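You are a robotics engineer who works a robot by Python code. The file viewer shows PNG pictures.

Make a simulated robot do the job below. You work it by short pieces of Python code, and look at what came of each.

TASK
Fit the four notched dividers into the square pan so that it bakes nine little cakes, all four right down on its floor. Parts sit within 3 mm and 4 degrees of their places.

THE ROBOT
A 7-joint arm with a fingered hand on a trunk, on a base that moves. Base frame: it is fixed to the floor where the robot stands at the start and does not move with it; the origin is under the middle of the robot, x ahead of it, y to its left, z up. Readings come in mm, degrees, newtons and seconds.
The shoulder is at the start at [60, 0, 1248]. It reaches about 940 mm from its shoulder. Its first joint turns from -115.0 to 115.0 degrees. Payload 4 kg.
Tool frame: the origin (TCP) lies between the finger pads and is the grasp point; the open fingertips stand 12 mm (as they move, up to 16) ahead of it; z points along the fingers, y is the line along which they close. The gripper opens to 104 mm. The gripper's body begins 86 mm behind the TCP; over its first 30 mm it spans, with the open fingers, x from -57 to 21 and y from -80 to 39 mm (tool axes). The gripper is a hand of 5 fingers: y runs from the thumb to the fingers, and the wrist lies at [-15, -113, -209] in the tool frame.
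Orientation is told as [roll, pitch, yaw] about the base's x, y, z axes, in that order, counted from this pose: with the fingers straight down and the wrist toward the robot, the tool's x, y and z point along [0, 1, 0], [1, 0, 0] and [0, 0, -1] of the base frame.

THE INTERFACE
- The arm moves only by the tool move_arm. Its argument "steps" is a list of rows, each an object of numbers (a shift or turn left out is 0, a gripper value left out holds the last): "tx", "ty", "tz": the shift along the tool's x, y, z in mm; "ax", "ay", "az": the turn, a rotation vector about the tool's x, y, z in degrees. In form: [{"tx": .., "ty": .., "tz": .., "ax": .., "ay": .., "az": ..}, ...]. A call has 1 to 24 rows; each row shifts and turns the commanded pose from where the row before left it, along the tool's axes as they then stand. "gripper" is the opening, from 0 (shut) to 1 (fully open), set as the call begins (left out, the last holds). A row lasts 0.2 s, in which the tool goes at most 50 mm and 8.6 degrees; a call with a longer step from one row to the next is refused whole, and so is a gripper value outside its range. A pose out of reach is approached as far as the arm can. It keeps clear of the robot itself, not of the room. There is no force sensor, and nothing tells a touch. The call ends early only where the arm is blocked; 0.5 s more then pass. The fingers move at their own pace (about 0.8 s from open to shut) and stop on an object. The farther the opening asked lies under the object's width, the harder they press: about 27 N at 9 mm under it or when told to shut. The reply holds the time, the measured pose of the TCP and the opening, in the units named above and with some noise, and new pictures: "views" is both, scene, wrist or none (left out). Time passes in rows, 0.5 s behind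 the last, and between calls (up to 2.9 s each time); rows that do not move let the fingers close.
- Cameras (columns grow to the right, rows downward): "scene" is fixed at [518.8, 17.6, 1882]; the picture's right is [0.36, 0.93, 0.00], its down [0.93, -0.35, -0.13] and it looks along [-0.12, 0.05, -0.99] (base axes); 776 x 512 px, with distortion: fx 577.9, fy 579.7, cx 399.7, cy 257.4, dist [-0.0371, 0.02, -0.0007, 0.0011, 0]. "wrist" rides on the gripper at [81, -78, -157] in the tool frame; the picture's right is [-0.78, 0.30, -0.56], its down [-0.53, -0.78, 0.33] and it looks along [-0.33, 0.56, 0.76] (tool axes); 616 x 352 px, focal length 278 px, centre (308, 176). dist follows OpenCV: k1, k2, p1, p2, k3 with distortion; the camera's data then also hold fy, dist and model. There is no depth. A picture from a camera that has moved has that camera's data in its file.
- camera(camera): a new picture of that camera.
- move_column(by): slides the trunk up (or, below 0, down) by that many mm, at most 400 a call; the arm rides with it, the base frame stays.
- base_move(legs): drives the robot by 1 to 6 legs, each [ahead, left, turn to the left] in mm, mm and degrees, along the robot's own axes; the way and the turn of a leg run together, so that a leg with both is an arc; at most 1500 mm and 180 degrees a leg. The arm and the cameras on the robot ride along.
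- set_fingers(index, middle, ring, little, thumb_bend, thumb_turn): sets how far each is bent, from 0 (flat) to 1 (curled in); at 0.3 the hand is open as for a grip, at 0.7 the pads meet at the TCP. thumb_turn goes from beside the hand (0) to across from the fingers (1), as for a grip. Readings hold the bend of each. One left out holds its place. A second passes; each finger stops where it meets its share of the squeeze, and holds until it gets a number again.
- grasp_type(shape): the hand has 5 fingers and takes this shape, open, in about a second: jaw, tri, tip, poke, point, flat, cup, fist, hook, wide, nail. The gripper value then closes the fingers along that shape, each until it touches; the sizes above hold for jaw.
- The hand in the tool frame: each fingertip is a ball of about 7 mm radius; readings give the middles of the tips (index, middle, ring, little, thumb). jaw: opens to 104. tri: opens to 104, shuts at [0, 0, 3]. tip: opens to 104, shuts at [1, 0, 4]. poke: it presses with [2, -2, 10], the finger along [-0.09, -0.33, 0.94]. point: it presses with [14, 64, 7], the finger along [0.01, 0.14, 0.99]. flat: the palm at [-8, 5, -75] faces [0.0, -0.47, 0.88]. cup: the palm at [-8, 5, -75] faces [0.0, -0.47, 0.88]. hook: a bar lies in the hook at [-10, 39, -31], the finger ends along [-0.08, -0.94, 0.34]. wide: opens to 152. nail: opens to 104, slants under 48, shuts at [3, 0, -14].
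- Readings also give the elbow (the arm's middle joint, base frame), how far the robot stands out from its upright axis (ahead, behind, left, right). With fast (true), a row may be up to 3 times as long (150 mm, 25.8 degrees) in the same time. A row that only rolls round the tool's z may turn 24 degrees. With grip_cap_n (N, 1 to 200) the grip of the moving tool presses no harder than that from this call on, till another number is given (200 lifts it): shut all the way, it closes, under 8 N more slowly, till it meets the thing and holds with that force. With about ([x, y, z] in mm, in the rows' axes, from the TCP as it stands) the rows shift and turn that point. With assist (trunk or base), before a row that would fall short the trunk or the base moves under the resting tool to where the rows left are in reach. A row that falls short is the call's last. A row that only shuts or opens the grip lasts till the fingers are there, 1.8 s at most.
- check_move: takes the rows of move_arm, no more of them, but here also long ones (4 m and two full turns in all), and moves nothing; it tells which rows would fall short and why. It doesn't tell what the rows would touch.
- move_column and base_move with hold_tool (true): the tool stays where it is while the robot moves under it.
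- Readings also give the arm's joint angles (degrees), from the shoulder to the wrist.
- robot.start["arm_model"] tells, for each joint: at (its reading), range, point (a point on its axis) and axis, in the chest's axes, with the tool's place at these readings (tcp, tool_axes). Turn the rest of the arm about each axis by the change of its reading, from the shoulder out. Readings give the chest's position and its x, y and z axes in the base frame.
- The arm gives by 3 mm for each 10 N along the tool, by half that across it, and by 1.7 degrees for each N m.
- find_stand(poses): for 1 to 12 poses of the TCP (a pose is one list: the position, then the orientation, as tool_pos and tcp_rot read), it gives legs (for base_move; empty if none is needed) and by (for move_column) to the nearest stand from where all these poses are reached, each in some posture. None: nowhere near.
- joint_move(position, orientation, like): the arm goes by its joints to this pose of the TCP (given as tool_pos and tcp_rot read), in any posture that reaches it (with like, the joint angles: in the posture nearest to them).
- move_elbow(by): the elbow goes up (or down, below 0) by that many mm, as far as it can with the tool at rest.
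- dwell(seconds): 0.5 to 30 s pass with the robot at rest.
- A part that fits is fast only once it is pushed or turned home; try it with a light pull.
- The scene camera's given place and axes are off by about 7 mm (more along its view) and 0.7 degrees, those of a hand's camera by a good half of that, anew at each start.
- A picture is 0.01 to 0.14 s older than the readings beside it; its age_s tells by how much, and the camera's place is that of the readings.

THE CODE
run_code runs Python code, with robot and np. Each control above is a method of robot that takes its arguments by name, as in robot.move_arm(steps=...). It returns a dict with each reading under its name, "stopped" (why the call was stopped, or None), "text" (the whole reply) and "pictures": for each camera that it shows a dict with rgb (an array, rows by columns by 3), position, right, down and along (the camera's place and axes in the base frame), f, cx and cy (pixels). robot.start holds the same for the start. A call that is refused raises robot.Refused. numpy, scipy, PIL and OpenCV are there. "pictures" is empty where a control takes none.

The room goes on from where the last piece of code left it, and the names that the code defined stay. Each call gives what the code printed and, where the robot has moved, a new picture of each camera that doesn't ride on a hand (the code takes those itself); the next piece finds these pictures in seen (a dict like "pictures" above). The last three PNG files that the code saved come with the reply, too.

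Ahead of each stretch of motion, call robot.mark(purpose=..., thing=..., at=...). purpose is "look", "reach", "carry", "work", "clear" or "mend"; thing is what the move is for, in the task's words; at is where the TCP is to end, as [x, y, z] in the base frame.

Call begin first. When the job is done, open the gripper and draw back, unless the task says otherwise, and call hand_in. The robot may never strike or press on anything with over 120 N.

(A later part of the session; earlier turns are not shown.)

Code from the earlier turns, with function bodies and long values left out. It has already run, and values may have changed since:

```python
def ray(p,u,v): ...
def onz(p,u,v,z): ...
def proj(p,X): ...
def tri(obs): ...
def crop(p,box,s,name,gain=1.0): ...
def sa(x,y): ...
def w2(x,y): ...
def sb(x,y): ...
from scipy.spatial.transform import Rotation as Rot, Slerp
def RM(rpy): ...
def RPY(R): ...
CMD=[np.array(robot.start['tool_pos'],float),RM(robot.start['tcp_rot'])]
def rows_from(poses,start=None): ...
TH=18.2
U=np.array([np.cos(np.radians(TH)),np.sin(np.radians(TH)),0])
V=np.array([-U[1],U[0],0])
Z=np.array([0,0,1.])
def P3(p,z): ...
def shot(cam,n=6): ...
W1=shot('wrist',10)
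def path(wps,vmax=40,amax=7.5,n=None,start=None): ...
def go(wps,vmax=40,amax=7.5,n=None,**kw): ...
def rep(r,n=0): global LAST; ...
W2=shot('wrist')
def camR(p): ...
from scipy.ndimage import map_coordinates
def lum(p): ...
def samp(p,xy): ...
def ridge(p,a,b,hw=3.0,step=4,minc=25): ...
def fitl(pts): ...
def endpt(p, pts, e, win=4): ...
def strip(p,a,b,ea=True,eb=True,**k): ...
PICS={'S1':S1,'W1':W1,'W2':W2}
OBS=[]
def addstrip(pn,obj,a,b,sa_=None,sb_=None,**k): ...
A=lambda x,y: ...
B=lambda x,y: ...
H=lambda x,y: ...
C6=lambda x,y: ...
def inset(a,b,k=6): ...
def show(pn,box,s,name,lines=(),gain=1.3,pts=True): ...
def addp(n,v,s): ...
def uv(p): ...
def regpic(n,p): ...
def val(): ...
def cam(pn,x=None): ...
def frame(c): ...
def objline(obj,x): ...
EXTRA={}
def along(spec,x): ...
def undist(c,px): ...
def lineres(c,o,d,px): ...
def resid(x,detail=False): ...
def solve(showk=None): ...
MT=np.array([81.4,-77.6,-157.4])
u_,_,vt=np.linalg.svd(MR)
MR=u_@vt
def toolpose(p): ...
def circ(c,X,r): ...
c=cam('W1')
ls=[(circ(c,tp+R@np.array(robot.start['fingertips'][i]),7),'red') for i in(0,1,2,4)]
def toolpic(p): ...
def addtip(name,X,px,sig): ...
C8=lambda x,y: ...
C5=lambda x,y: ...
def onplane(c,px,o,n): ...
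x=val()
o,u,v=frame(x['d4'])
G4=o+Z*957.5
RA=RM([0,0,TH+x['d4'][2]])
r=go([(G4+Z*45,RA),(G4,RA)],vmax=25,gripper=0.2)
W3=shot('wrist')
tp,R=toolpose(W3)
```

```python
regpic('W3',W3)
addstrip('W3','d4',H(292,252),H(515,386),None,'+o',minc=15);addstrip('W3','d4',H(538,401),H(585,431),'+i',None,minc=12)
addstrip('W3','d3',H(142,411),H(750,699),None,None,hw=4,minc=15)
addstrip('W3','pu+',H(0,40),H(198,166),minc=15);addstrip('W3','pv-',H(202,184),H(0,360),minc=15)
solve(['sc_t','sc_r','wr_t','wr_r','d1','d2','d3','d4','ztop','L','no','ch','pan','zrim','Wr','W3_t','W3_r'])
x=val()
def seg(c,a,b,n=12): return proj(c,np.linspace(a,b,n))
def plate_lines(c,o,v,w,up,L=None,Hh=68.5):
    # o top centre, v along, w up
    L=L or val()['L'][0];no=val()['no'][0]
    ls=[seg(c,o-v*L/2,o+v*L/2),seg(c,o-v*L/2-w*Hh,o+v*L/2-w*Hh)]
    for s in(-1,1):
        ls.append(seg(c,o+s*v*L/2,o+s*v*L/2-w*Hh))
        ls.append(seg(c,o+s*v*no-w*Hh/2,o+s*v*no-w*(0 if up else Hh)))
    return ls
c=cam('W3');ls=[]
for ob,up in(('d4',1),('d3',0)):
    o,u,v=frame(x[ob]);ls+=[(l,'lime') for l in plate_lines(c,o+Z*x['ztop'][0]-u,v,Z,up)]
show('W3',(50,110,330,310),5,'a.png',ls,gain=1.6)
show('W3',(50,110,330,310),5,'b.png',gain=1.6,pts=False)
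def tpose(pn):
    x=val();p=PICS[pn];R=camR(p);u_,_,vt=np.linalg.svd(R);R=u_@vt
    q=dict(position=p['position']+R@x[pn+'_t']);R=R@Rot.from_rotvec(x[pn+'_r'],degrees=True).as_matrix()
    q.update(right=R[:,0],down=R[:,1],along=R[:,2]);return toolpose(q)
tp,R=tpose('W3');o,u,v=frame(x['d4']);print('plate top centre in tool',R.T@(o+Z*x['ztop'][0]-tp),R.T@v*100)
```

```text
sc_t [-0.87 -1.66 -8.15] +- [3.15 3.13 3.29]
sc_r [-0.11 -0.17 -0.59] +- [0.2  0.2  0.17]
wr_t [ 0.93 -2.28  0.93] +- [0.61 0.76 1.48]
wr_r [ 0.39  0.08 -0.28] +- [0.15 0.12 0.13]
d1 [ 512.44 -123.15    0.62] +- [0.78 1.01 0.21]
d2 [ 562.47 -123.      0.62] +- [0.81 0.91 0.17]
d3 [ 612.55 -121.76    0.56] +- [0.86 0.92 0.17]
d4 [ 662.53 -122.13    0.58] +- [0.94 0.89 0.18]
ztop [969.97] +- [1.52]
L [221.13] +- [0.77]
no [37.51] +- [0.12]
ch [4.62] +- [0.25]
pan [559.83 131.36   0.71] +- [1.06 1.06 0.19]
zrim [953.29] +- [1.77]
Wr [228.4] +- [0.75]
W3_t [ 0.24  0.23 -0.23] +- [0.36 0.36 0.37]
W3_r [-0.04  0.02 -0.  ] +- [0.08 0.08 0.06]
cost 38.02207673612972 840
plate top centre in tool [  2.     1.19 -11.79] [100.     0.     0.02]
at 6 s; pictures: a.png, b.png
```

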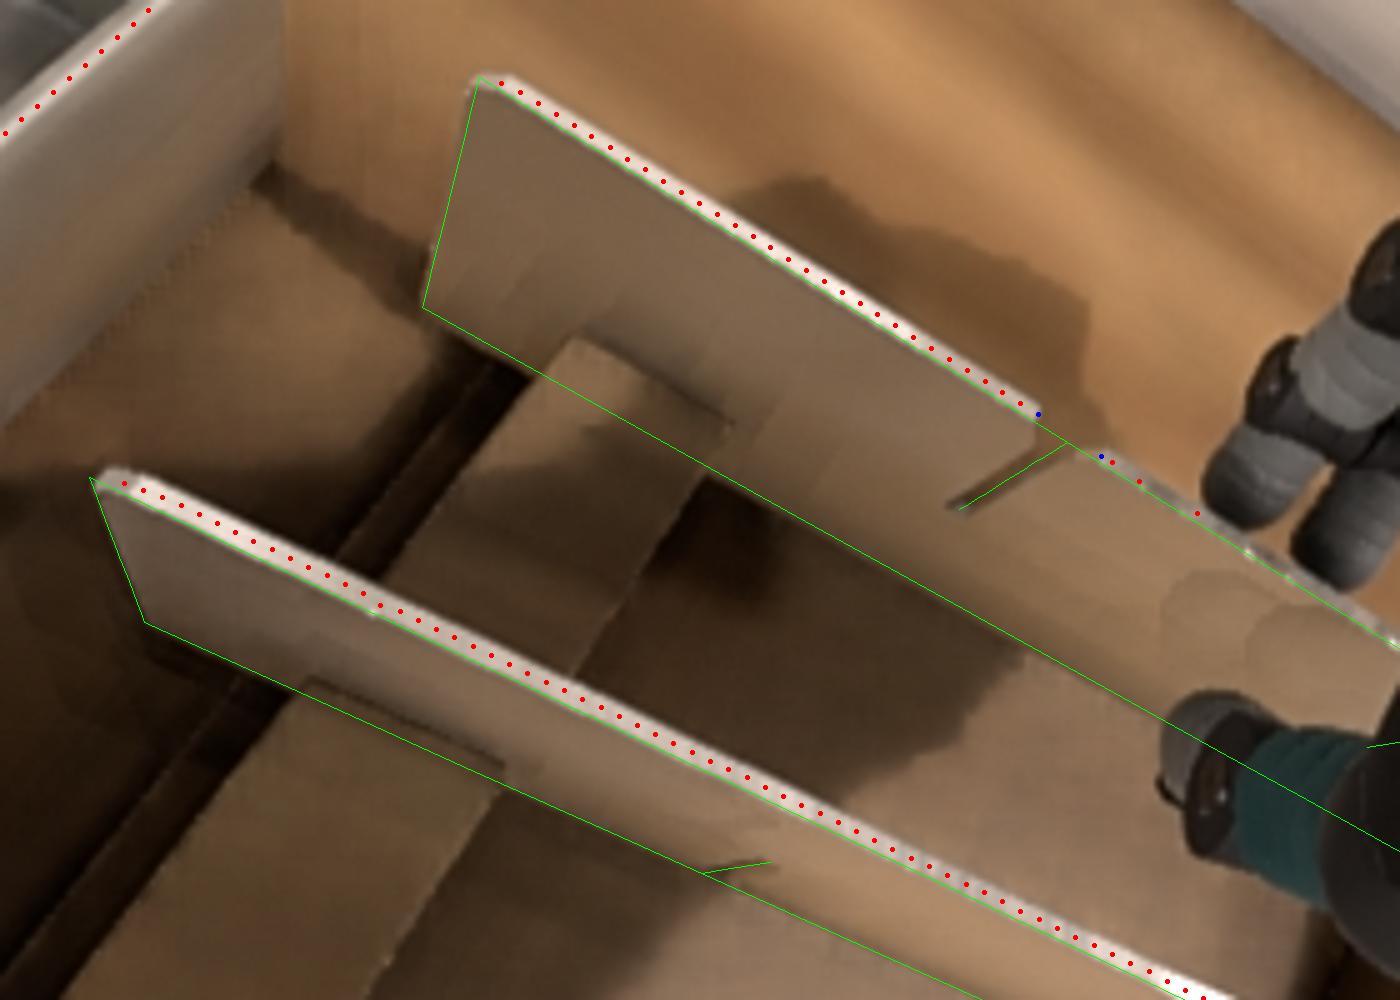

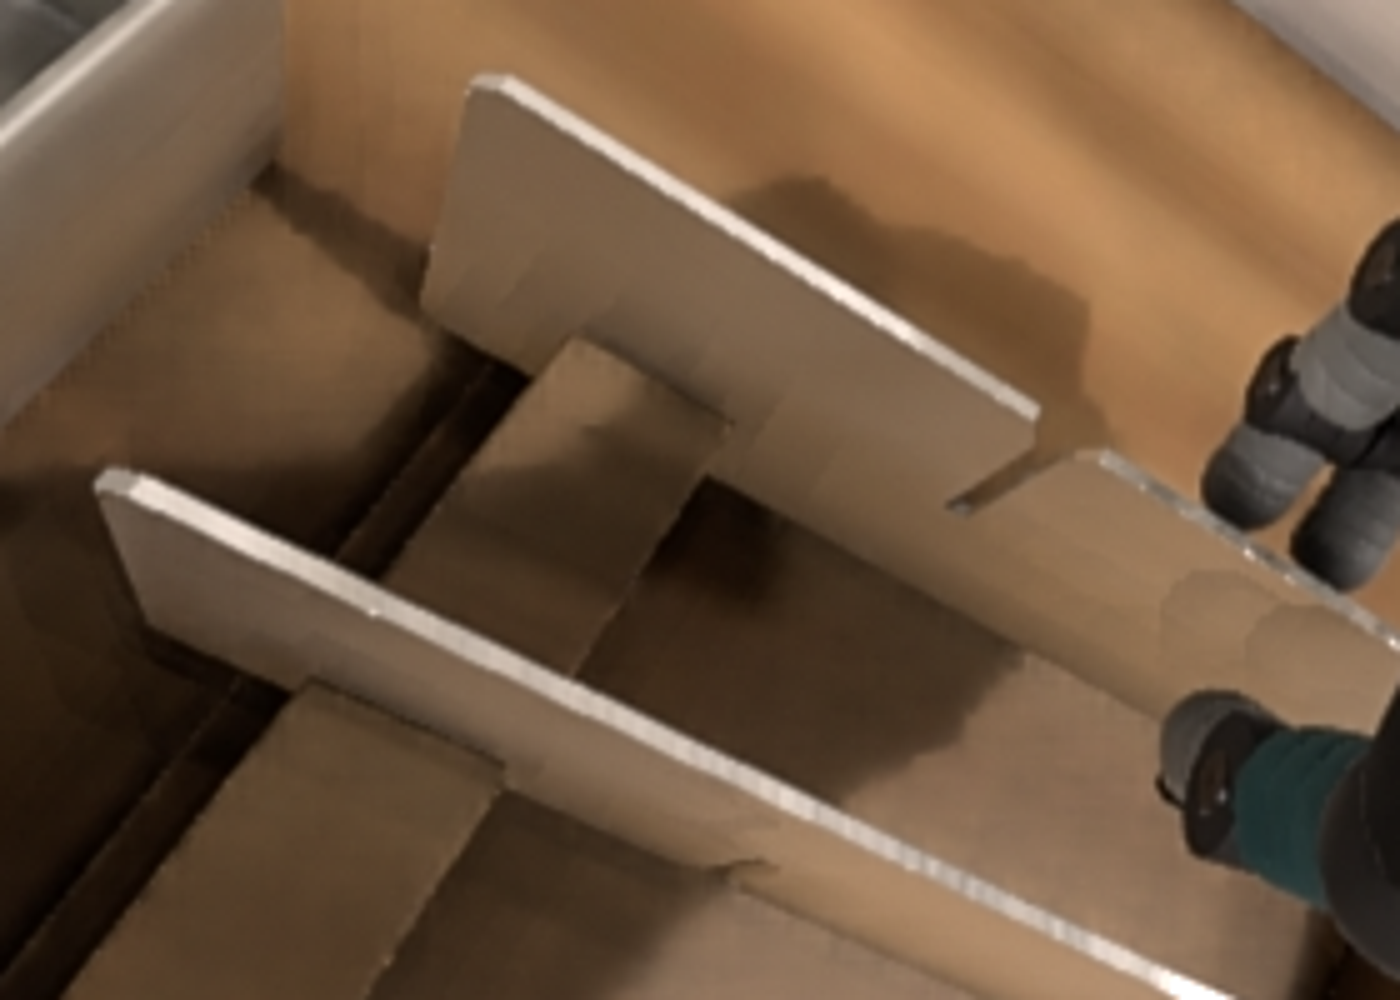

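```python
r=robot.move_arm(steps=[{}],gripper=0.0);rep(r)
W4=shot('wrist');W4['r']=r;S4=shot('scene')
tp,R=toolpose(W4);print(tp,RPY(R))
c=cam(W4);ls=[]
for ob,up in(('d4',1),('d3',0)):
    o,u,v=frame(x[ob]);ls+=[(l,'lime') for l in plate_lines(c,o+Z*x['ztop'][0]-u,v,Z,up)]
show(W4,(50,110,330,310),5,'a.png',ls,gain=1.6)
```

```text
rows 0 stopped None cmd [666.35  90.38 957.5 ] [0.0, 0.0, 18.72] meas [666.0, 88.4, 958.1] [0.0, 0.0, 18.8] w 0.0 
 tips [[8.9, 4.4, 4.0], [-8.3, 5.3, 4.8], [-25.0, -6.4, -61.2], [-36.9, -7.3, -67.2], [1.0, -5.8, 2.2]] 
 joints [5.1, 56.7, 13.6, 86.7, 15.5, 2.2, -35.2] chest [2.4, 0.7, 1248.4]
[667.96  89.42 957.65] [ 0.05 -0.09 18.78]
at 8 s; pictures: scene, a.png
```

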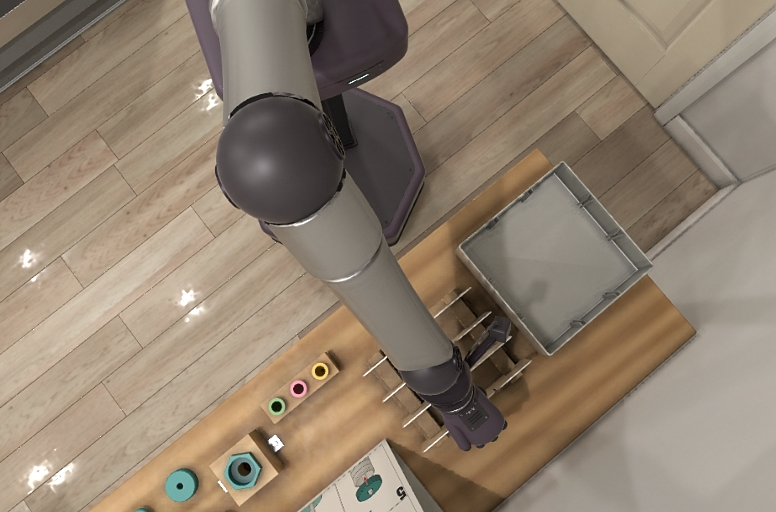

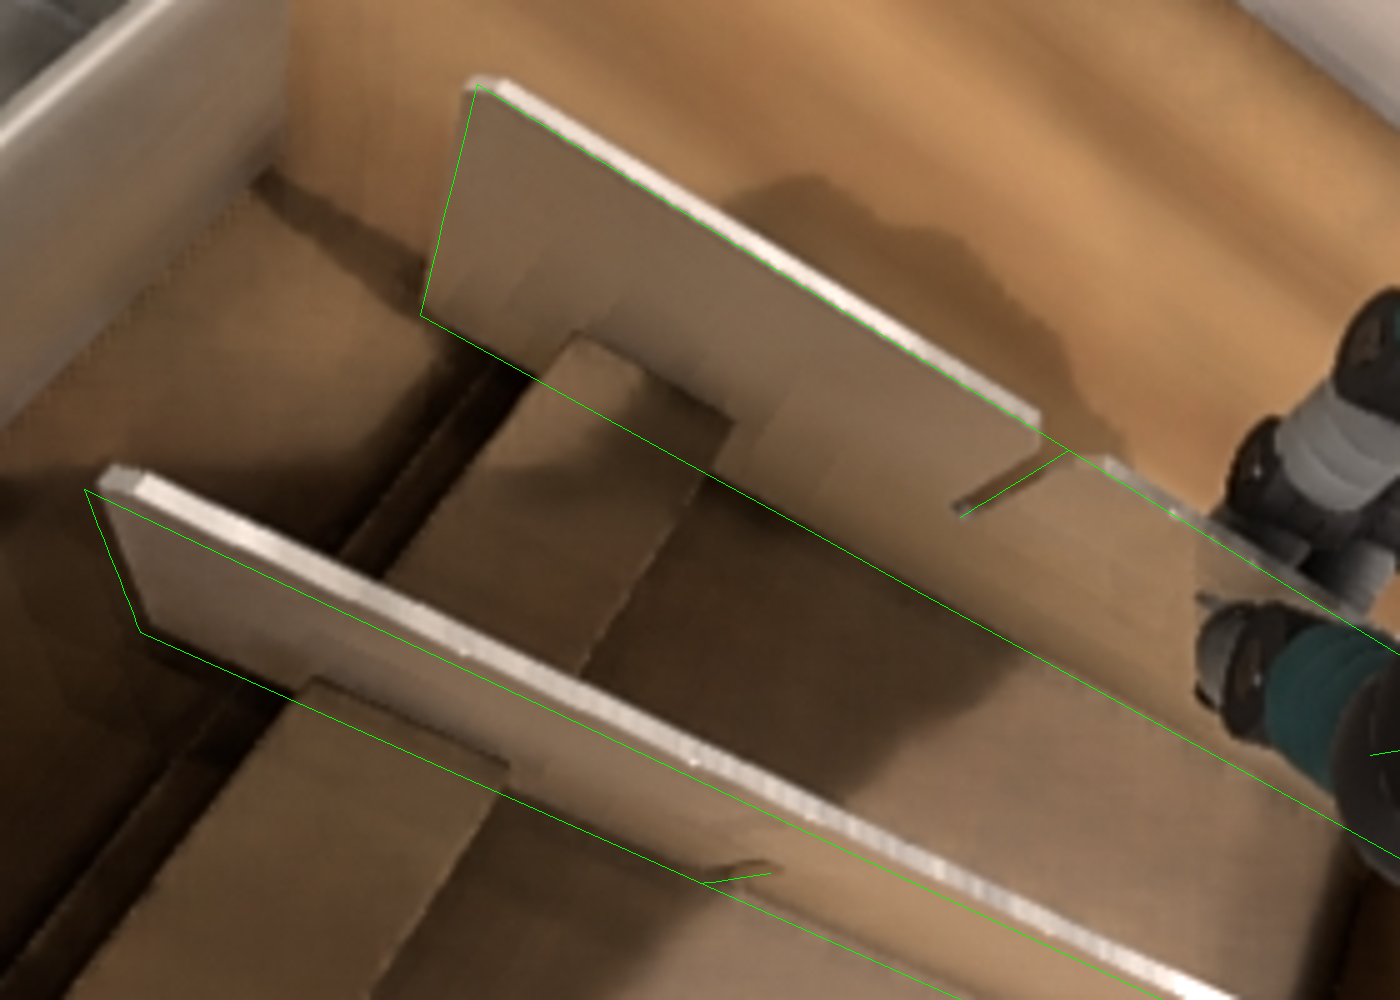

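```python
x=val();o,u,v=frame(x['pan']);SL_far=o+u*x['no'][0]
robot.mark(purpose='carry',thing='notched divider (notches up) to the far guides of the pan',at=(SL_far+Z*952).tolist())
r=go([(G4+Z*80,RA)],vmax=18)
W5=shot('wrist');W5['r']=r;S5=shot('scene')
tp,R=toolpose(W5);print(tp,RPY(R))
c=cam('T');ls=[(l,'lime') for l in plate_lines(c,np.array([2,0,-11.8]),np.array([1.,0,0]),np.array([0,0,-1.]),1)]
show(W5,(50,110,330,310),5,'a.png',ls,gain=1.6)
crop(S5,(400,330,560,490),6,'b.png')
```

```text
rows 6 stopped None cmd [ 666.35   90.38 1037.5 ] [0.0, 0.0, 18.72] meas [666.1, 87.8, 1037.7] [0.0, 0.1, 18.7] w 0.0 
 tips [[8.9, 4.4, 4.0], [-8.3, 5.3, 4.8], [-25.0, -4.6, -66.8], [-36.7, -6.3, -70.4], [1.3, -5.3, 1.5]] 
 joints [2.6, 46.4, 9.8, 88.0, 16.2, 10.7, -31.7] chest [2.0, 0.7, 1248.4]
[ 667.44   88.27 1036.06] [ 0.12 -0.02 18.8 ]
at 10 s; pictures: scene, a.png, b.png
```

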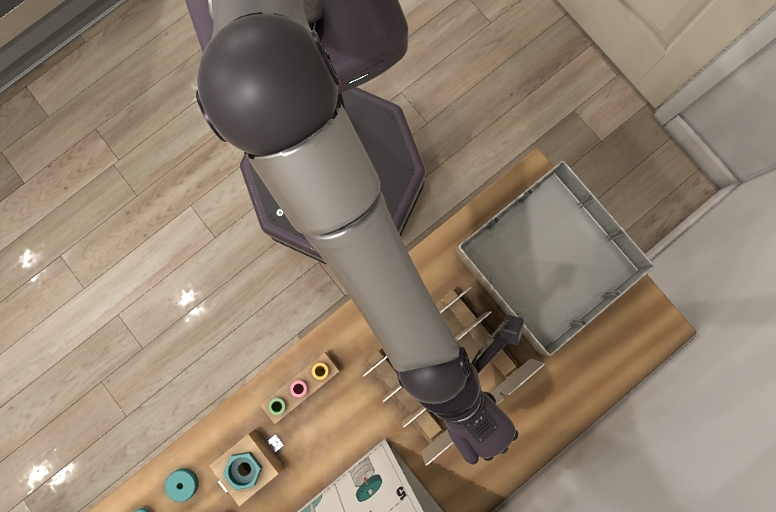

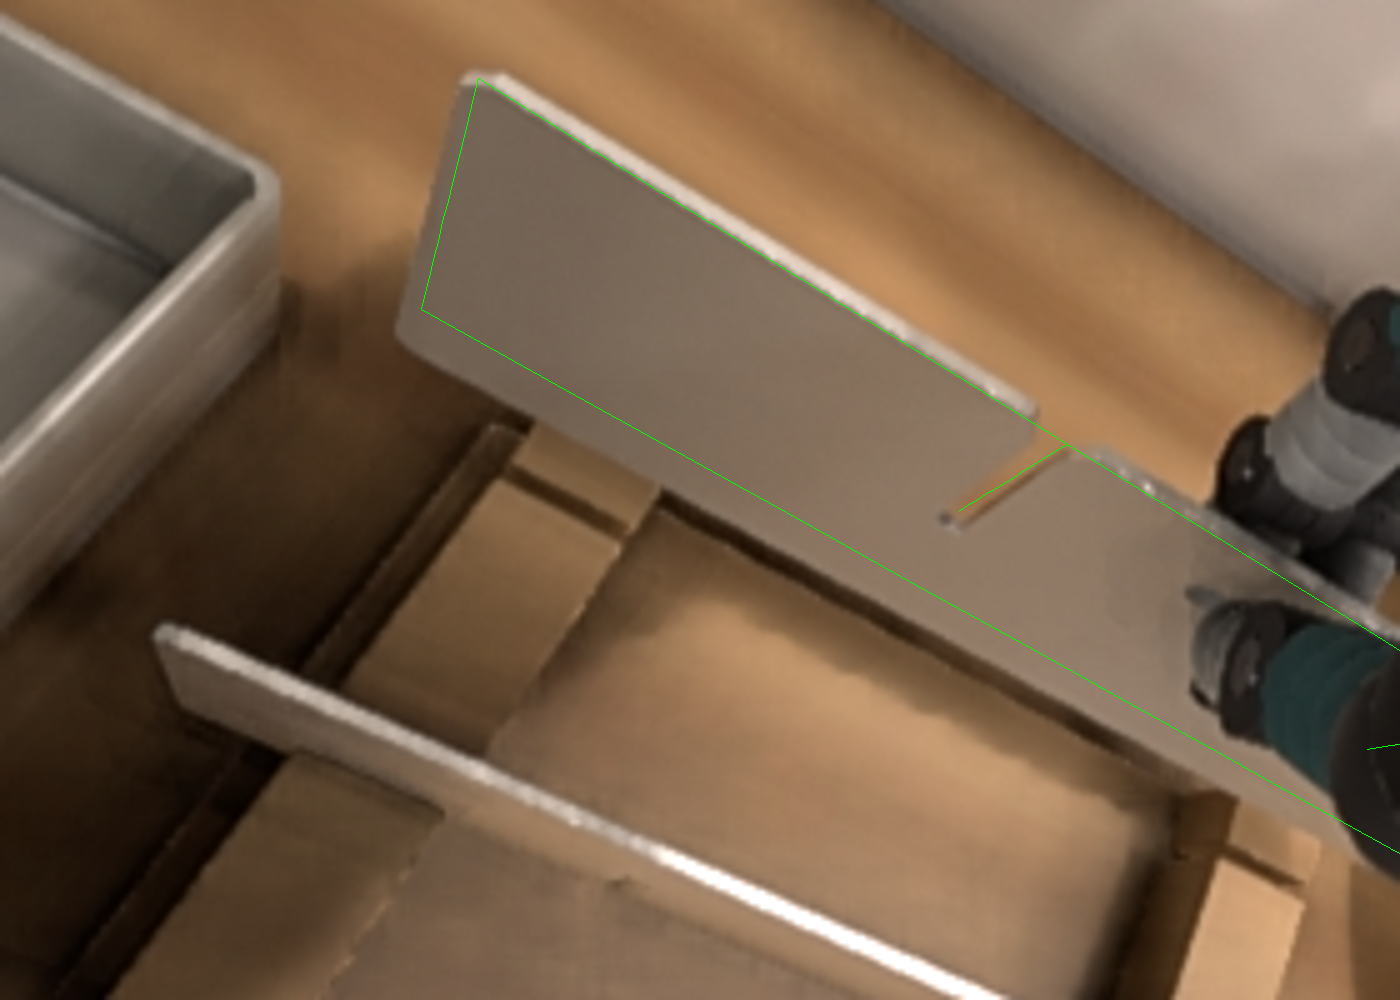

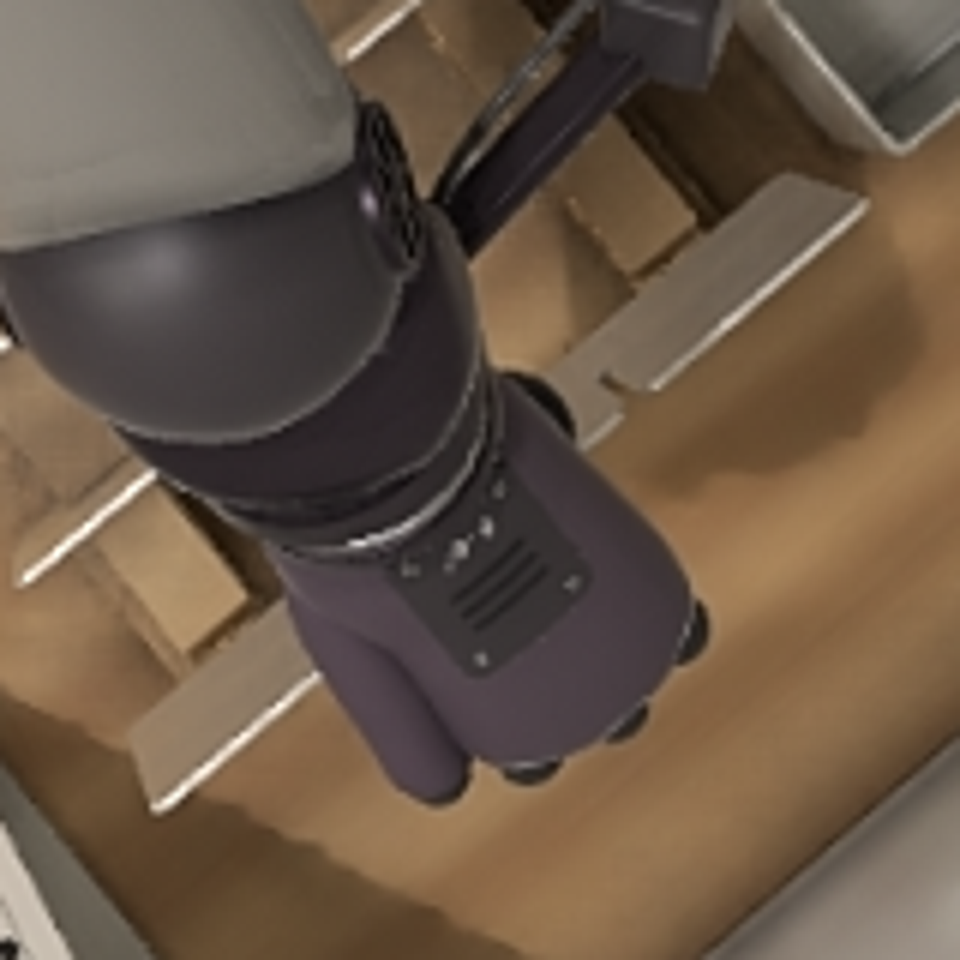

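```python
addp('Hh',69,3);addp('th',2.6,0.5);addp('Lf',223,3)
def edge(p,a,b,hw=2.5,step=4,ming=2.0):
    a=np.array(a,float);b=np.array(b,float);Ln=np.linalg.norm(b-a);d=(b-a)/Ln;n=np.array([-d[1],d[0]])
    out=[];t=np.arange(-hw-1,hw+1.01,0.1)
    for s in np.linspace(0,Ln,max(3,int(Ln/step))):
        c=a+s*d;g=c+t[:,None,None]*n+np.arange(-1.5,1.6,1)[None,:,None]*d
        pr=np.stack([map_coordinates(p['rgb'][...,k],[g[...,1],g[...,0]],order=3,mode='nearest').mean(1) for k in range(3)],1)
        gr=np.linalg.norm(np.gradient(pr,0.1,axis=0),axis=1);i=np.argmax(np.where(np.abs(t)<=hw,gr,0))
        if gr[i]<ming or abs(t[i])>hw-.15: continue
        m=(np.abs(t-t[i])<1.2)&(gr>gr[i]*.5);out.append(c+n*(t[m]*gr[m]).sum()/gr[m].sum())
    out=np.array(out)
    if len(out)>4:
        for it in range(2):
            c,dd=fitl(out);e=(out-c)@[-dd[1],dd[0]];out=out[np.abs(e)<max(.35,2*np.median(np.abs(e))*1.48)]
    return out
BASE=np.array([U,V,Z]).T
def plate(ob,x):
    # returns top centre, normal (away from the thumb), along, up
    c=x[ob]
    if ob[0]=='d':
        o,u,v=frame(c);return o+Z*x['ztop'][0],u,v,Z
    R=BASE@Rot.from_euler('yxz',[c[4],c[3],c[5]],degrees=True).as_matrix()
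    return BASE@c[:3],R[:,0],R[:,1],R[:,2]
_old=objline
def objline(obj,x):
    if obj[0]=='p': return _old(obj,x)
    if obj in EXTRA: return EXTRA[obj](x)
    ob,_,k=obj.partition(':');o,u,v,w=plate(ob,x)
    if not k: return o,v
    f=(-1 if k[-1]=='n' else 1)*x['th'][0]/2*u
    if k[0]=='b': return o+f-w*x['Hh'][0],v
    return o+f+(1 if k[0]=='+' else -1)*v*x['Lf'][0]/2,w
def addedge(pn,obj,a,b,**k): OBS.append((pn,'line',obj,None,edge(PICS[pn],a,b,**k)))
CW=lambda x,y:(50+x/5-.5,110+y/5-.5)
# drop the chamfered strip ends' pull on close views, keep notch ends
OBS[:]=[o for o in OBS if not(o[1]=='end' and o[3][1]=='e' and o[0][0]=='W')]
addedge('W3','d4:bn',CW(445,332),CW(520,372));addedge('W3','d4:bn',CW(720,484),CW(1000,642));addedge('W3','d4:+n',CW(466,110),CW(428,270))
addedge('W3','d3:+n',CW(104,505),CW(142,610));addedge('W3','d3:bn',CW(165,636),CW(285,688));addedge('W3','d3:bn',CW(520,795),CW(680,863))
regpic('W5',W5);regpic('S5',S5)
addp('h1',[663,-123,1049,0,7,0.6],np.array([20,20,20,10,10,10]))
addstrip('W5','h1',CW(495,77),CW(1037,412),None,'+o',minc=15);addstrip('W5','h1',CW(1100,455),CW(1200,515),'+i',None,minc=10)
addedge('W5','h1:bn',CW(425,362),CW(1300,818));addedge('W5','h1:+n',CW(456,105),CW(402,310))
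CS=lambda x,y:(400+x/6-.5,330+y/6-.5)
addstrip('S5','h1',CS(652,388),CS(868,200),'+o','+e',minc=15);addstrip('S5','h1',CS(155,810),CS(318,675),'-e',None,minc=15)
addedge('S5','h1:bn',CS(570,352),CS(775,180),hw=1.5);addedge('S5','h1:bn',CS(140,722),CS(270,612),hw=1.5)
addstrip('W5','d3',CW(170,632),CW(980,992),minc=15);addstrip('W5','pu+',CW(0,24),CW(250,160),minc=15);addstrip('W5','pv-',CW(255,205),CW(0,478),minc=15)
KEY=['sc_t','sc_r','wr_t','wr_r','ztop','L','Lf','Hh','th','no','ch','pan','zrim','Wr']
solve(KEY+['h1','d4','W5_t','W5_r'])
def inhand(ob,pn):
    tp,R=tpose(pn);o,u,v,w=plate(ob,val());return R.T@(o-tp),R.T@np.array([u,v,w]).T
print(inhand('h1','W5'))
show('W5',(50,110,330,310),5,'a.png',gain=1.6);show('S5',(400,330,560,490),6,'b.png',gain=1)
x=val();OB=OBS[:];OBS[:]=OB[-24:];resid(x,True);OBS[:]=OB
```

```text
sc_t [-2.19 -2.57 -5.18] +- [2.58 2.59 3.05]
sc_r [-0.16 -0.02 -0.42] +- [0.16 0.16 0.14]
wr_t [ 1.17 -3.11  0.99] +- [0.55 0.65 1.46]
wr_r [ 0.19  0.02 -0.23] +- [0.11 0.09 0.12]
d4 [ 662.31 -121.92    0.43] +- [0.88 0.85 0.15]
ztop [970.31] +- [1.5]
L [219.94] +- [0.91]
no [37.52] +- [0.12]
ch [4.52] +- [0.24]
pan [560.62 131.49   0.56] +- [0.99 0.97 0.16]
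zrim [953.51] +- [1.74]
Wr [227.8] +- [0.73]
Hh [71.28] +- [0.46]
th [2.31] +- [0.31]
Lf [222.16] +- [0.67]
W5_t [ 0.05  0.11 -0.27] +- [0.34 0.32 0.37]
W5_r [-0.02 -0.03 -0.04] +- [0.07 0.07 0.06]
h1 [ 662.46 -121.51 1048.97   -0.41    4.2     0.56] +- [0.89 0.85 1.54 0.22 0.16 0.15]
cost 59.944332651915765 1090
(array([  3.11,   1.17, -12.76]), array([[-0.  ,  1.  ,  0.01],
       [ 1.  ,  0.  ,  0.07],
       [ 0.07,  0.01, -1.  ]]))
W3 line pu+ None 27 mean 0.02 rms 0.13
W3 line pv- None 31 mean 0.00 rms 0.20
W3 line d4:bn None 4 mean -0.11 rms 0.15
W3 line d4:bn None 16 mean 0.11 rms 0.18
W3 line d4:+n None 8 mean -0.06 rms 0.17
W3 line d3:+n None 5 mean 0.04 rms 0.05
W3 line d3:bn None 6 mean -0.09 rms 0.12
W3 line d3:bn None 8 mean 0.11 rms 0.18
W5 line h1 None 29 mean 0.13 rms 0.14
W5 end h1 +o 1 mean 0.12 rms 0.12
W5 line h1 None 2 mean -0.58 rms 0.75
W5 end h1 +i 1 mean 0.28 rms 0.28
W5 line h1:bn None 49 mean 0.04 rms 0.12
W5 line h1:+n None 9 mean 0.02 rms 0.11
S5 line h1 None 9 mean 0.01 rms 0.02
S5 end h1 +o 1 mean -0.04 rms 0.04
S5 end h1 +e 1 mean 0.63 rms 0.63
S5 line h1 None 6 mean 0.03 rms 0.05
S5 end h1 -e 1 mean 0.98 rms 0.98
S5 line h1:bn None 11 mean -0.22 rms 0.49
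S5 line h1:bn None 5 mean 0.03 rms 0.12
W5 line d3 None 42 mean 0.01 rms 0.05
W5 line pu+ None 12 mean -0.04 rms 0.07
W5 line pv- None 16 mean -0.00 rms 0.29
at 10 s; pictures: a.png, b.png
```

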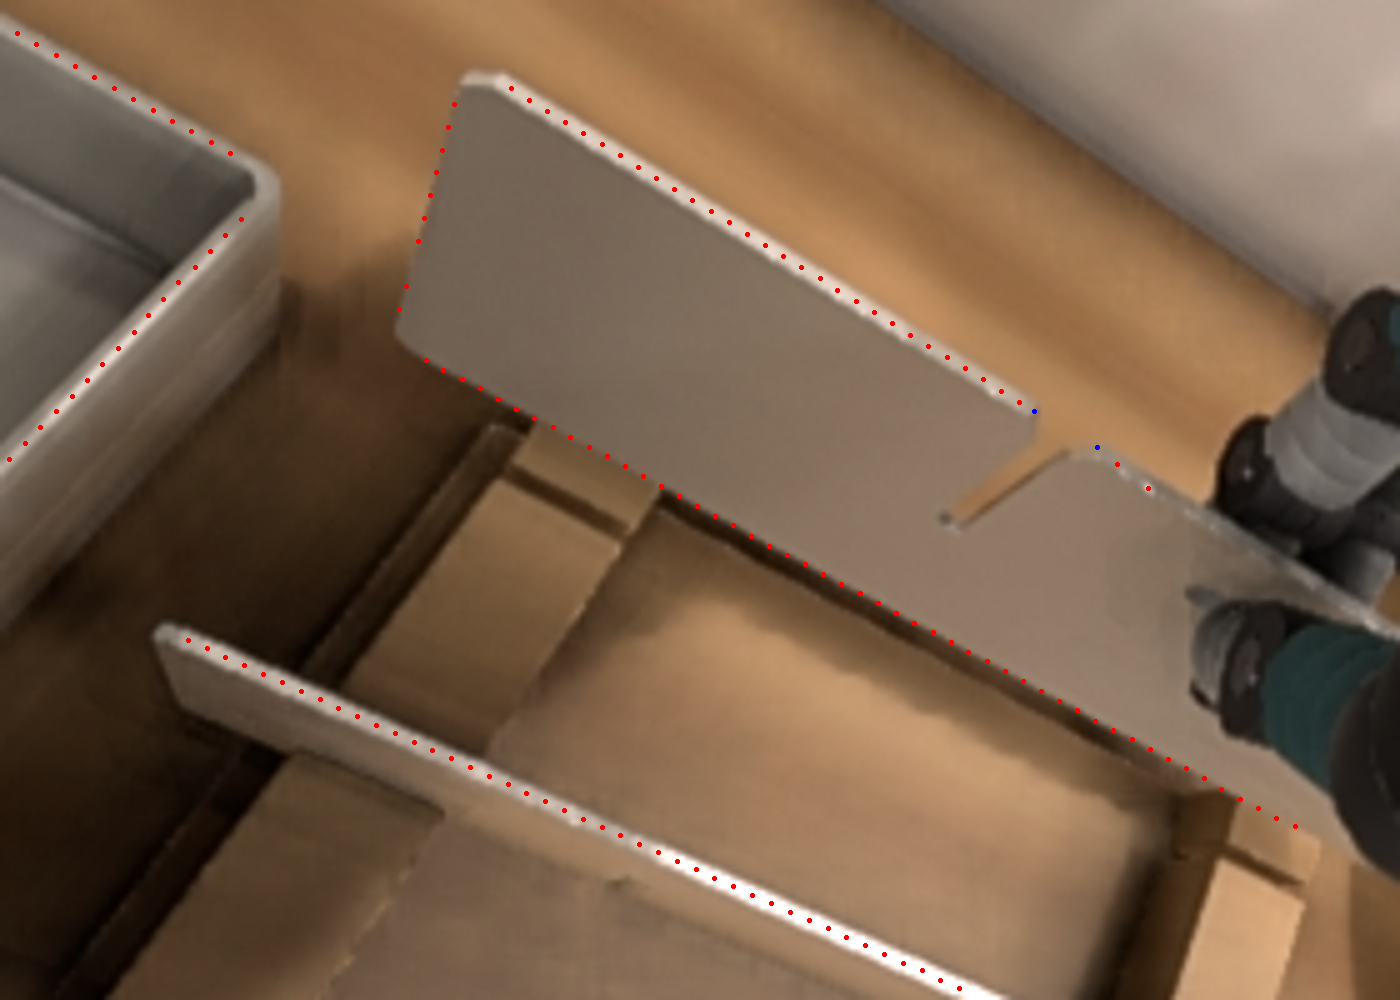

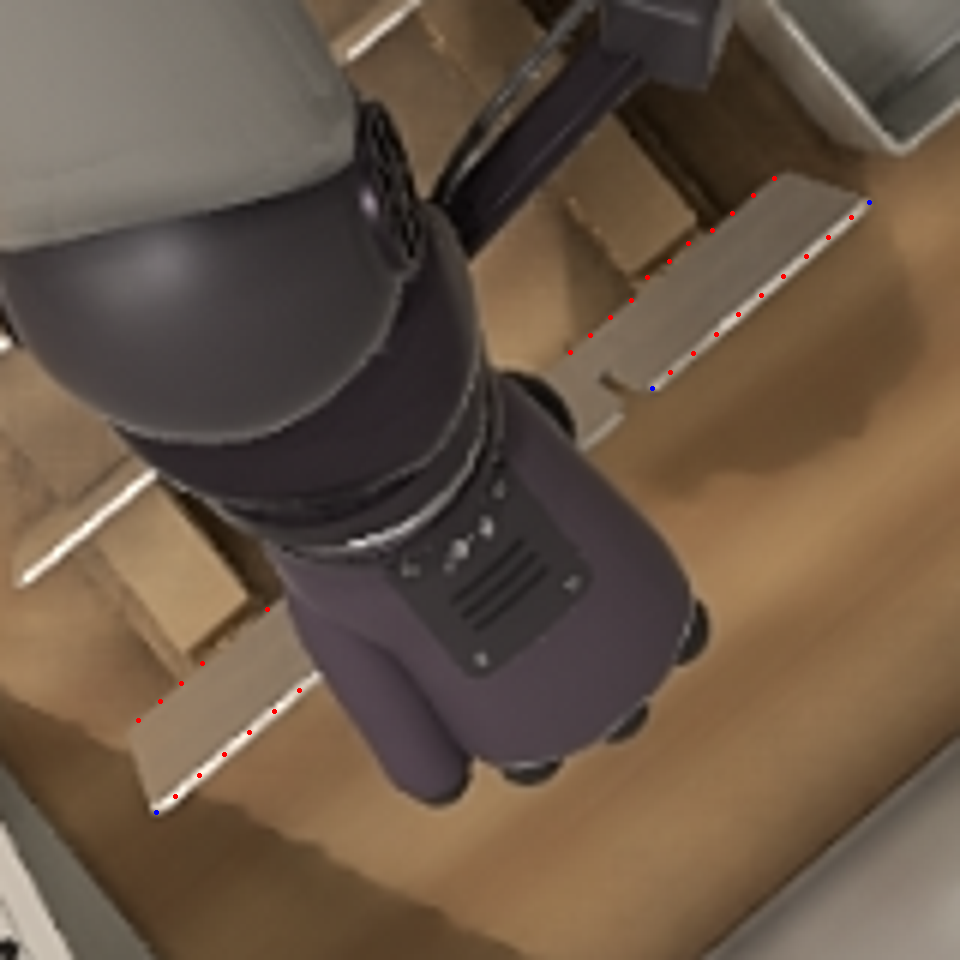

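```python
def slot(kind,s,ztop,x=None):
    x=x or val();o,u,v=frame(x['pan'])
    if kind=='A': return o+s*u*x['no'][0]+Z*ztop,np.array([u,v,Z]).T
    return o+s*v*x['no'][0]+Z*ztop,np.array([v,-u,Z]).T
def tool_for(des,ih):
    R=des[1]@ih[1].T;return des[0]-R@ih[0],R
IH=inhand('h1','W5');x=val()
zt=x['zrim'][0]+10+x['Hh'][0]
T=tool_for(slot('A',1,zt),IH);print(T[0],RPY(T[1]),tpose('W5')[0]-CMD[0])
mid=(CMD[0]*.35+T[0]*.65);mid[2]=1043
r=go([(mid+8*U,T[1]),(T[0]+Z*12-V*8,T[1]),T],vmax=35)
W6=shot('wrist');W6['r']=r;S6=shot('scene')
crop(W6,(0,0,616,352),2,'a.png',1.3);show(W6,(50,110,330,310),5,'b.png',gain=1.6);crop(S6,(500,200,720,400),5,'c.png',1.2)
```

```text
[ 527.78  309.18 1021.95] [ 0.52 -4.18 18.83] [ 0.81 -2.2  -1.29]
rows 10 stopped None cmd [ 527.78  309.18 1021.95] [0.52, -4.18, 18.83] meas [527.4, 309.0, 1023.3] [0.4, -4.1, 18.8] w 0.0 
 tips [[10.1, 5.4, 4.5], [-8.3, 5.3, 4.8], [-25.0, -4.6, -66.8], [-36.7, -6.3, -70.4], [0.6, -5.1, 1.9]] 
 joints [-48.2, 42.4, -16.0, 104.1, 32.6, -5.3, -12.0] chest [2.0, 2.4, 1249.1]
at 12 s; pictures: scene, a.png, b.png, c.png
```

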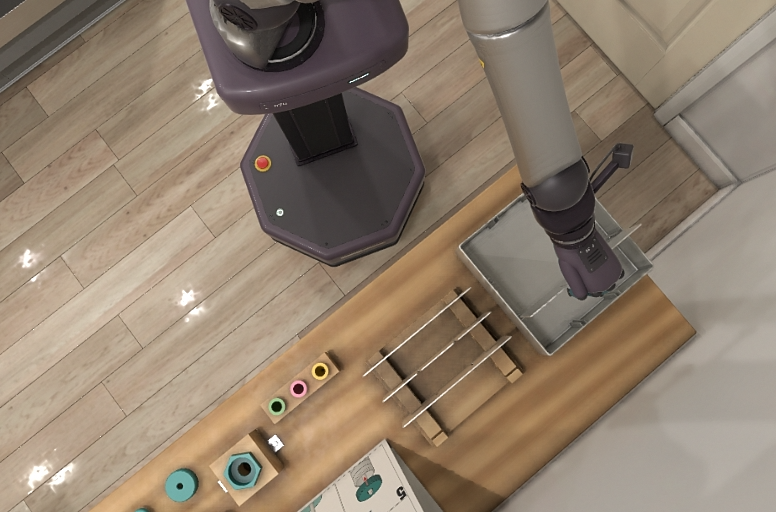

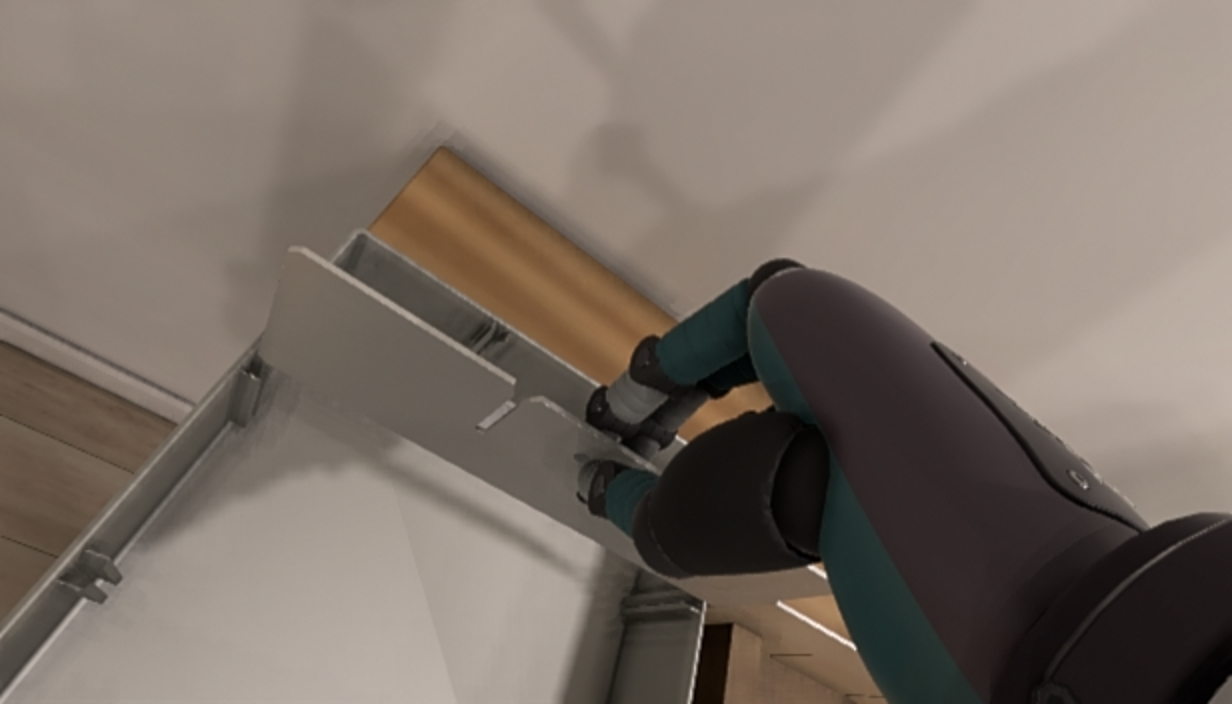

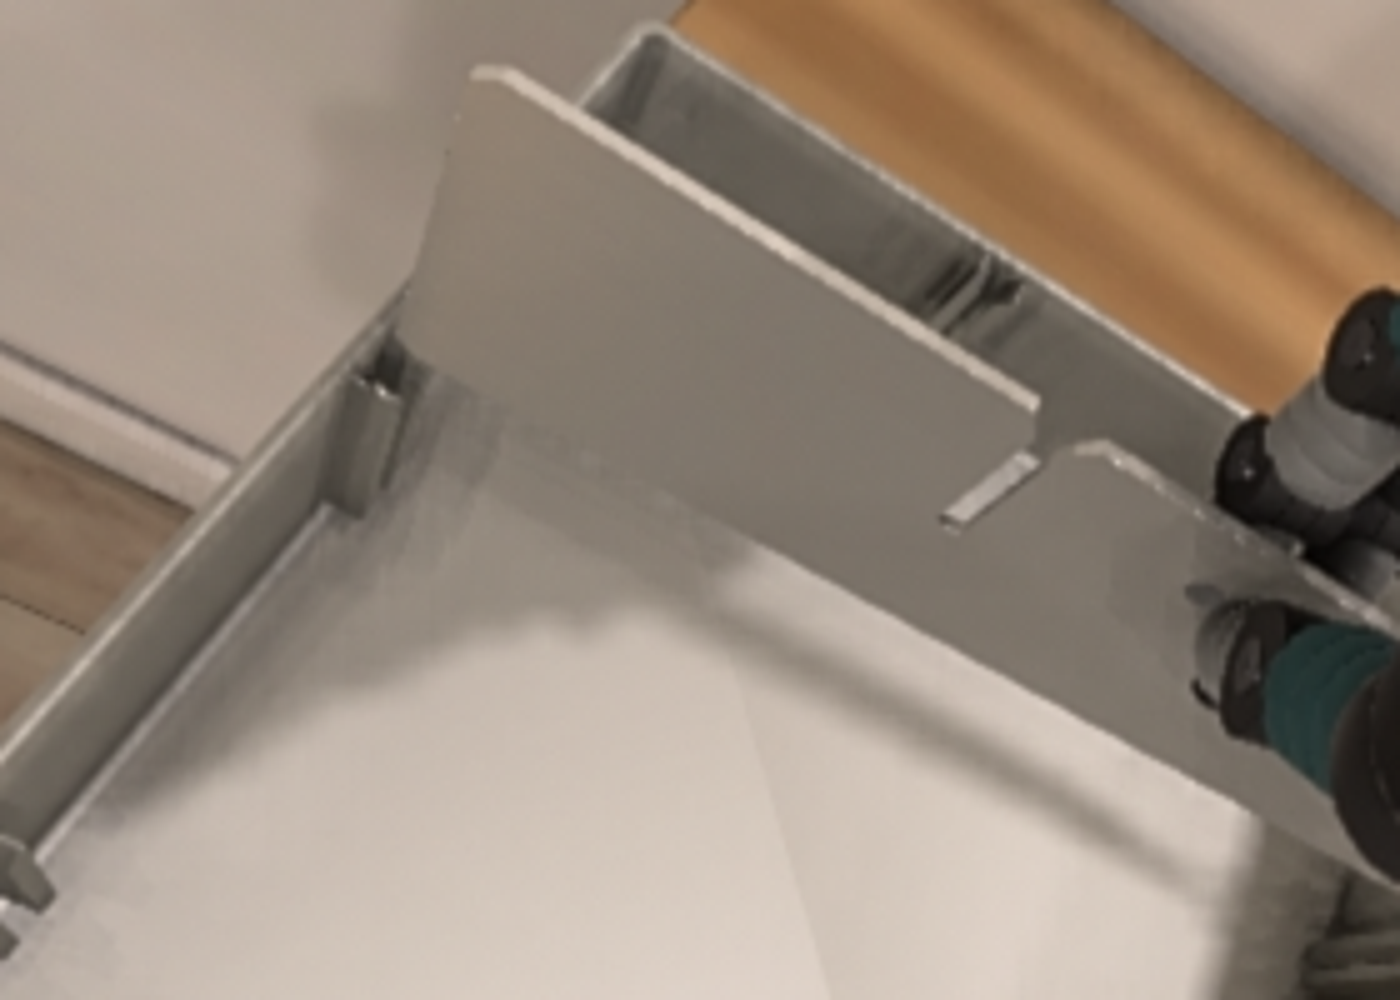

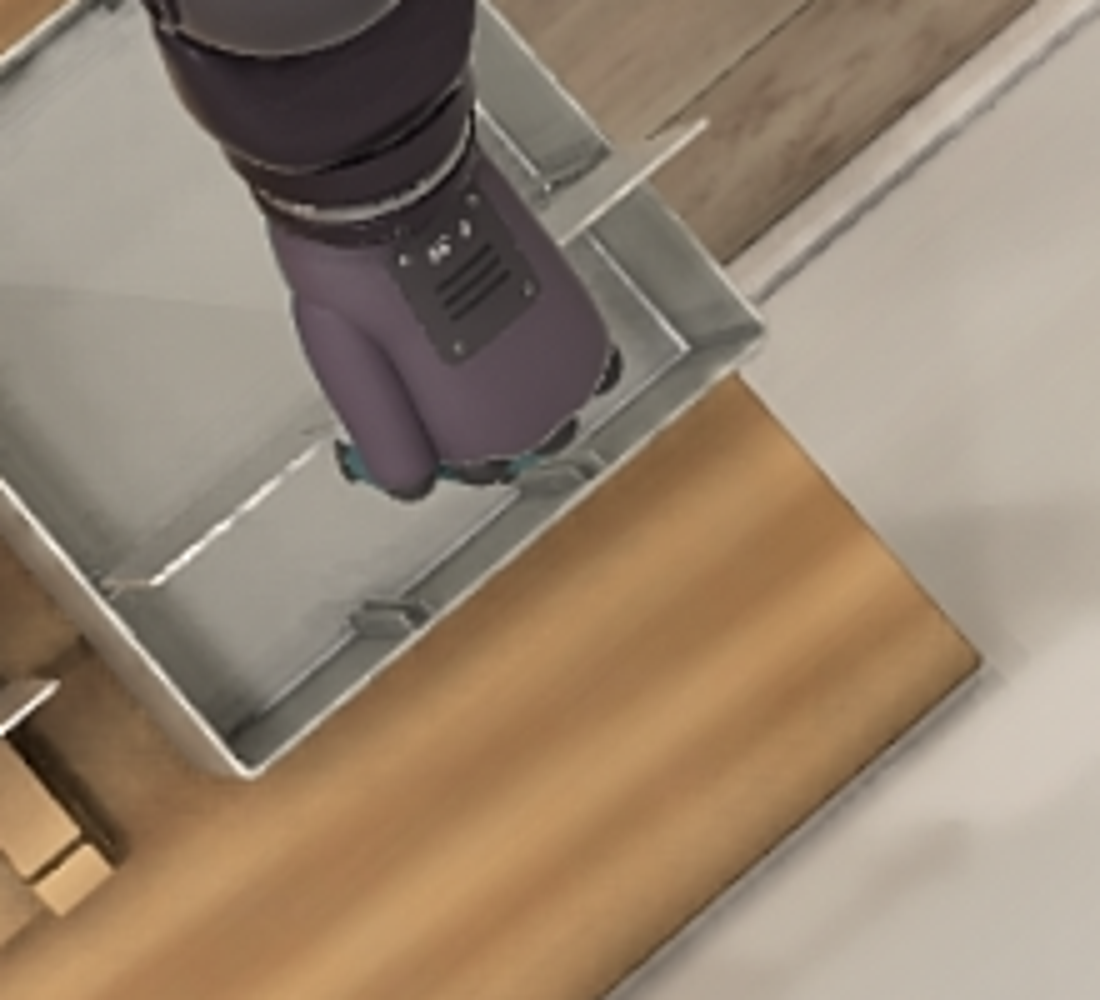

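```python
regpic('W6',W6);regpic('S6',S6)
addp('h2',[598,132,1034.5,0,0,0.6],np.array([20,20,20,10,10,10]))
addstrip('W6','h2',CW(503,72),CW(1040,405),None,'+o',minc=15);addstrip('W6','h2',CW(1108,445),CW(1200,508),'+i',None,minc=10)
addedge('W6','h2:bn',CW(750,540),CW(1235,798));addedge('W6','h2:bn',H(712,606),H(770,636)) if False else None
addedge('W6','h2:+n',CW(452,130),CW(420,255),ming=1)
CS=lambda x,y:(500+x/5-.5,200+y/5-.5)
addstrip('S6','h2',CS(565,243),CS(708,120),None,'+e',minc=12);addstrip('S6','h2',CS(152,584),CS(312,452),'-e',None,minc=15)
addstrip('W6','pu+',CW(675,38),CW(1245,412),minc=15);addstrip('W6','pv+',CW(385,322),CW(0,758),minc=10);addstrip('W6','pv-',H(703,612),H(690,703),minc=10)
addstrip('W6','d3',H(778,603),H(855,648),minc=15)
solve(KEY+['h2','W6_t','W6_r'])
print(inhand('h2','W6'))
x=val();OB=OBS[:];OBS[:]=OB[-14:];resid(x,True);OBS[:]=OB
def pan_lines(c,x):
    o,u,v=frame(x['pan']);h=x['Wr'][0]/2;o=o+Z*x['zrim'][0];ls=[]
    for a,b in((u,v),(v,u)):
        for s in(-1,1):
            ls.append((seg(c,o+s*h*a-h*b,o+s*h*a+h*b),'cyan'))
            for t in(-1,1):
                q=o+s*(h-1.5)*a+t*x['no'][0]*b
                ls.append((np.r_[seg(c,q,q-s*8*a),seg(c,q-s*8*a,q-s*8*a-Z*57),seg(c,q-s*8*a-Z*57,q-Z*57)],'yellow'))
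    return ls
def hl(c,ob,x,up=1):
    o,u,v,w=plate(ob,x);return [(l,'lime') for l in plate_lines(c,o-u*x['th'][0]/2,v,w,up,x['Lf'][0],x['Hh'][0])]
c=cam('W6');show('W6',(0,110,200,352),5,'a.png',pan_lines(c,x)+hl(c,'h2',x),gain=1.6)
show('W6',(290,260,440,352),9,'b.png',pan_lines(c,x)+hl(c,'h2',x),gain=1.8)
c=cam('S6');show('S6',(500,200,680,370),7,'c.png',pan_lines(c,x)+hl(c,'h2',x),gain=1.2)
```

```text
sc_t [ 0.18 -2.6  -7.04] +- [2.31 2.48 2.93]
sc_r [-0.15 -0.16 -0.31] +- [0.15 0.14 0.1 ]
wr_t [ 1.43 -2.79  1.32] +- [0.53 0.6  1.42]
wr_r [ 0.24 -0.02 -0.13] +- [0.09 0.09 0.09]
ztop [969.76] +- [1.37]
L [221.04] +- [0.82]
no [37.61] +- [0.11]
ch [4.35] +- [0.23]
pan [560.92 131.23   0.48] +- [0.87 0.78 0.12]
zrim [954.37] +- [1.36]
Wr [227.63] +- [0.41]
Hh [71.35] +- [0.45]
th [2.16] +- [0.31]
Lf [222.99] +- [0.56]
W6_t [0.1  0.25 0.13] +- [0.38 0.37 0.37]
W6_r [0.05 0.   0.02] +- [0.07 0.07 0.06]
h2 [ 599.58  130.37 1034.39   -0.16    1.38    0.03] +- [0.88 0.82 1.37 0.24 0.18 0.12]
cost 72.05795074079056 1255
(array([  2.48,   2.41, -11.45]), array([[-0.01,  1.  ,  0.01],
       [ 1.  ,  0.01,  0.1 ],
       [ 0.1 ,  0.01, -1.  ]]))
W6 line h2 None 29 mean 0.05 rms 0.09
W6 end h2 +o 1 mean 0.26 rms 0.26
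W6 line h2 None 2 mean -0.00 rms 0.01
W6 end h2 +i 1 mean 0.85 rms 0.85
W6 line h2:bn None 27 mean -0.00 rms 0.09
W6 line h2:+n None 4 mean -0.01 rms 0.12
S6 line h2 None 7 mean -0.05 rms 0.11
S6 end h2 +e 1 mean -0.31 rms 0.31
S6 line h2 None 8 mean -0.04 rms 0.06
S6 end h2 -e 1 mean 0.90 rms 0.90
W6 line pu+ None 32 mean -0.09 rms 0.12
W6 line pv+ None 22 mean 0.02 rms 0.10
W6 line pv- None 9 mean 0.08 rms 0.08
W6 line d3 None 9 mean -0.03 rms 0.08
at 12 s; pictures: a.png, b.png, c.png
```

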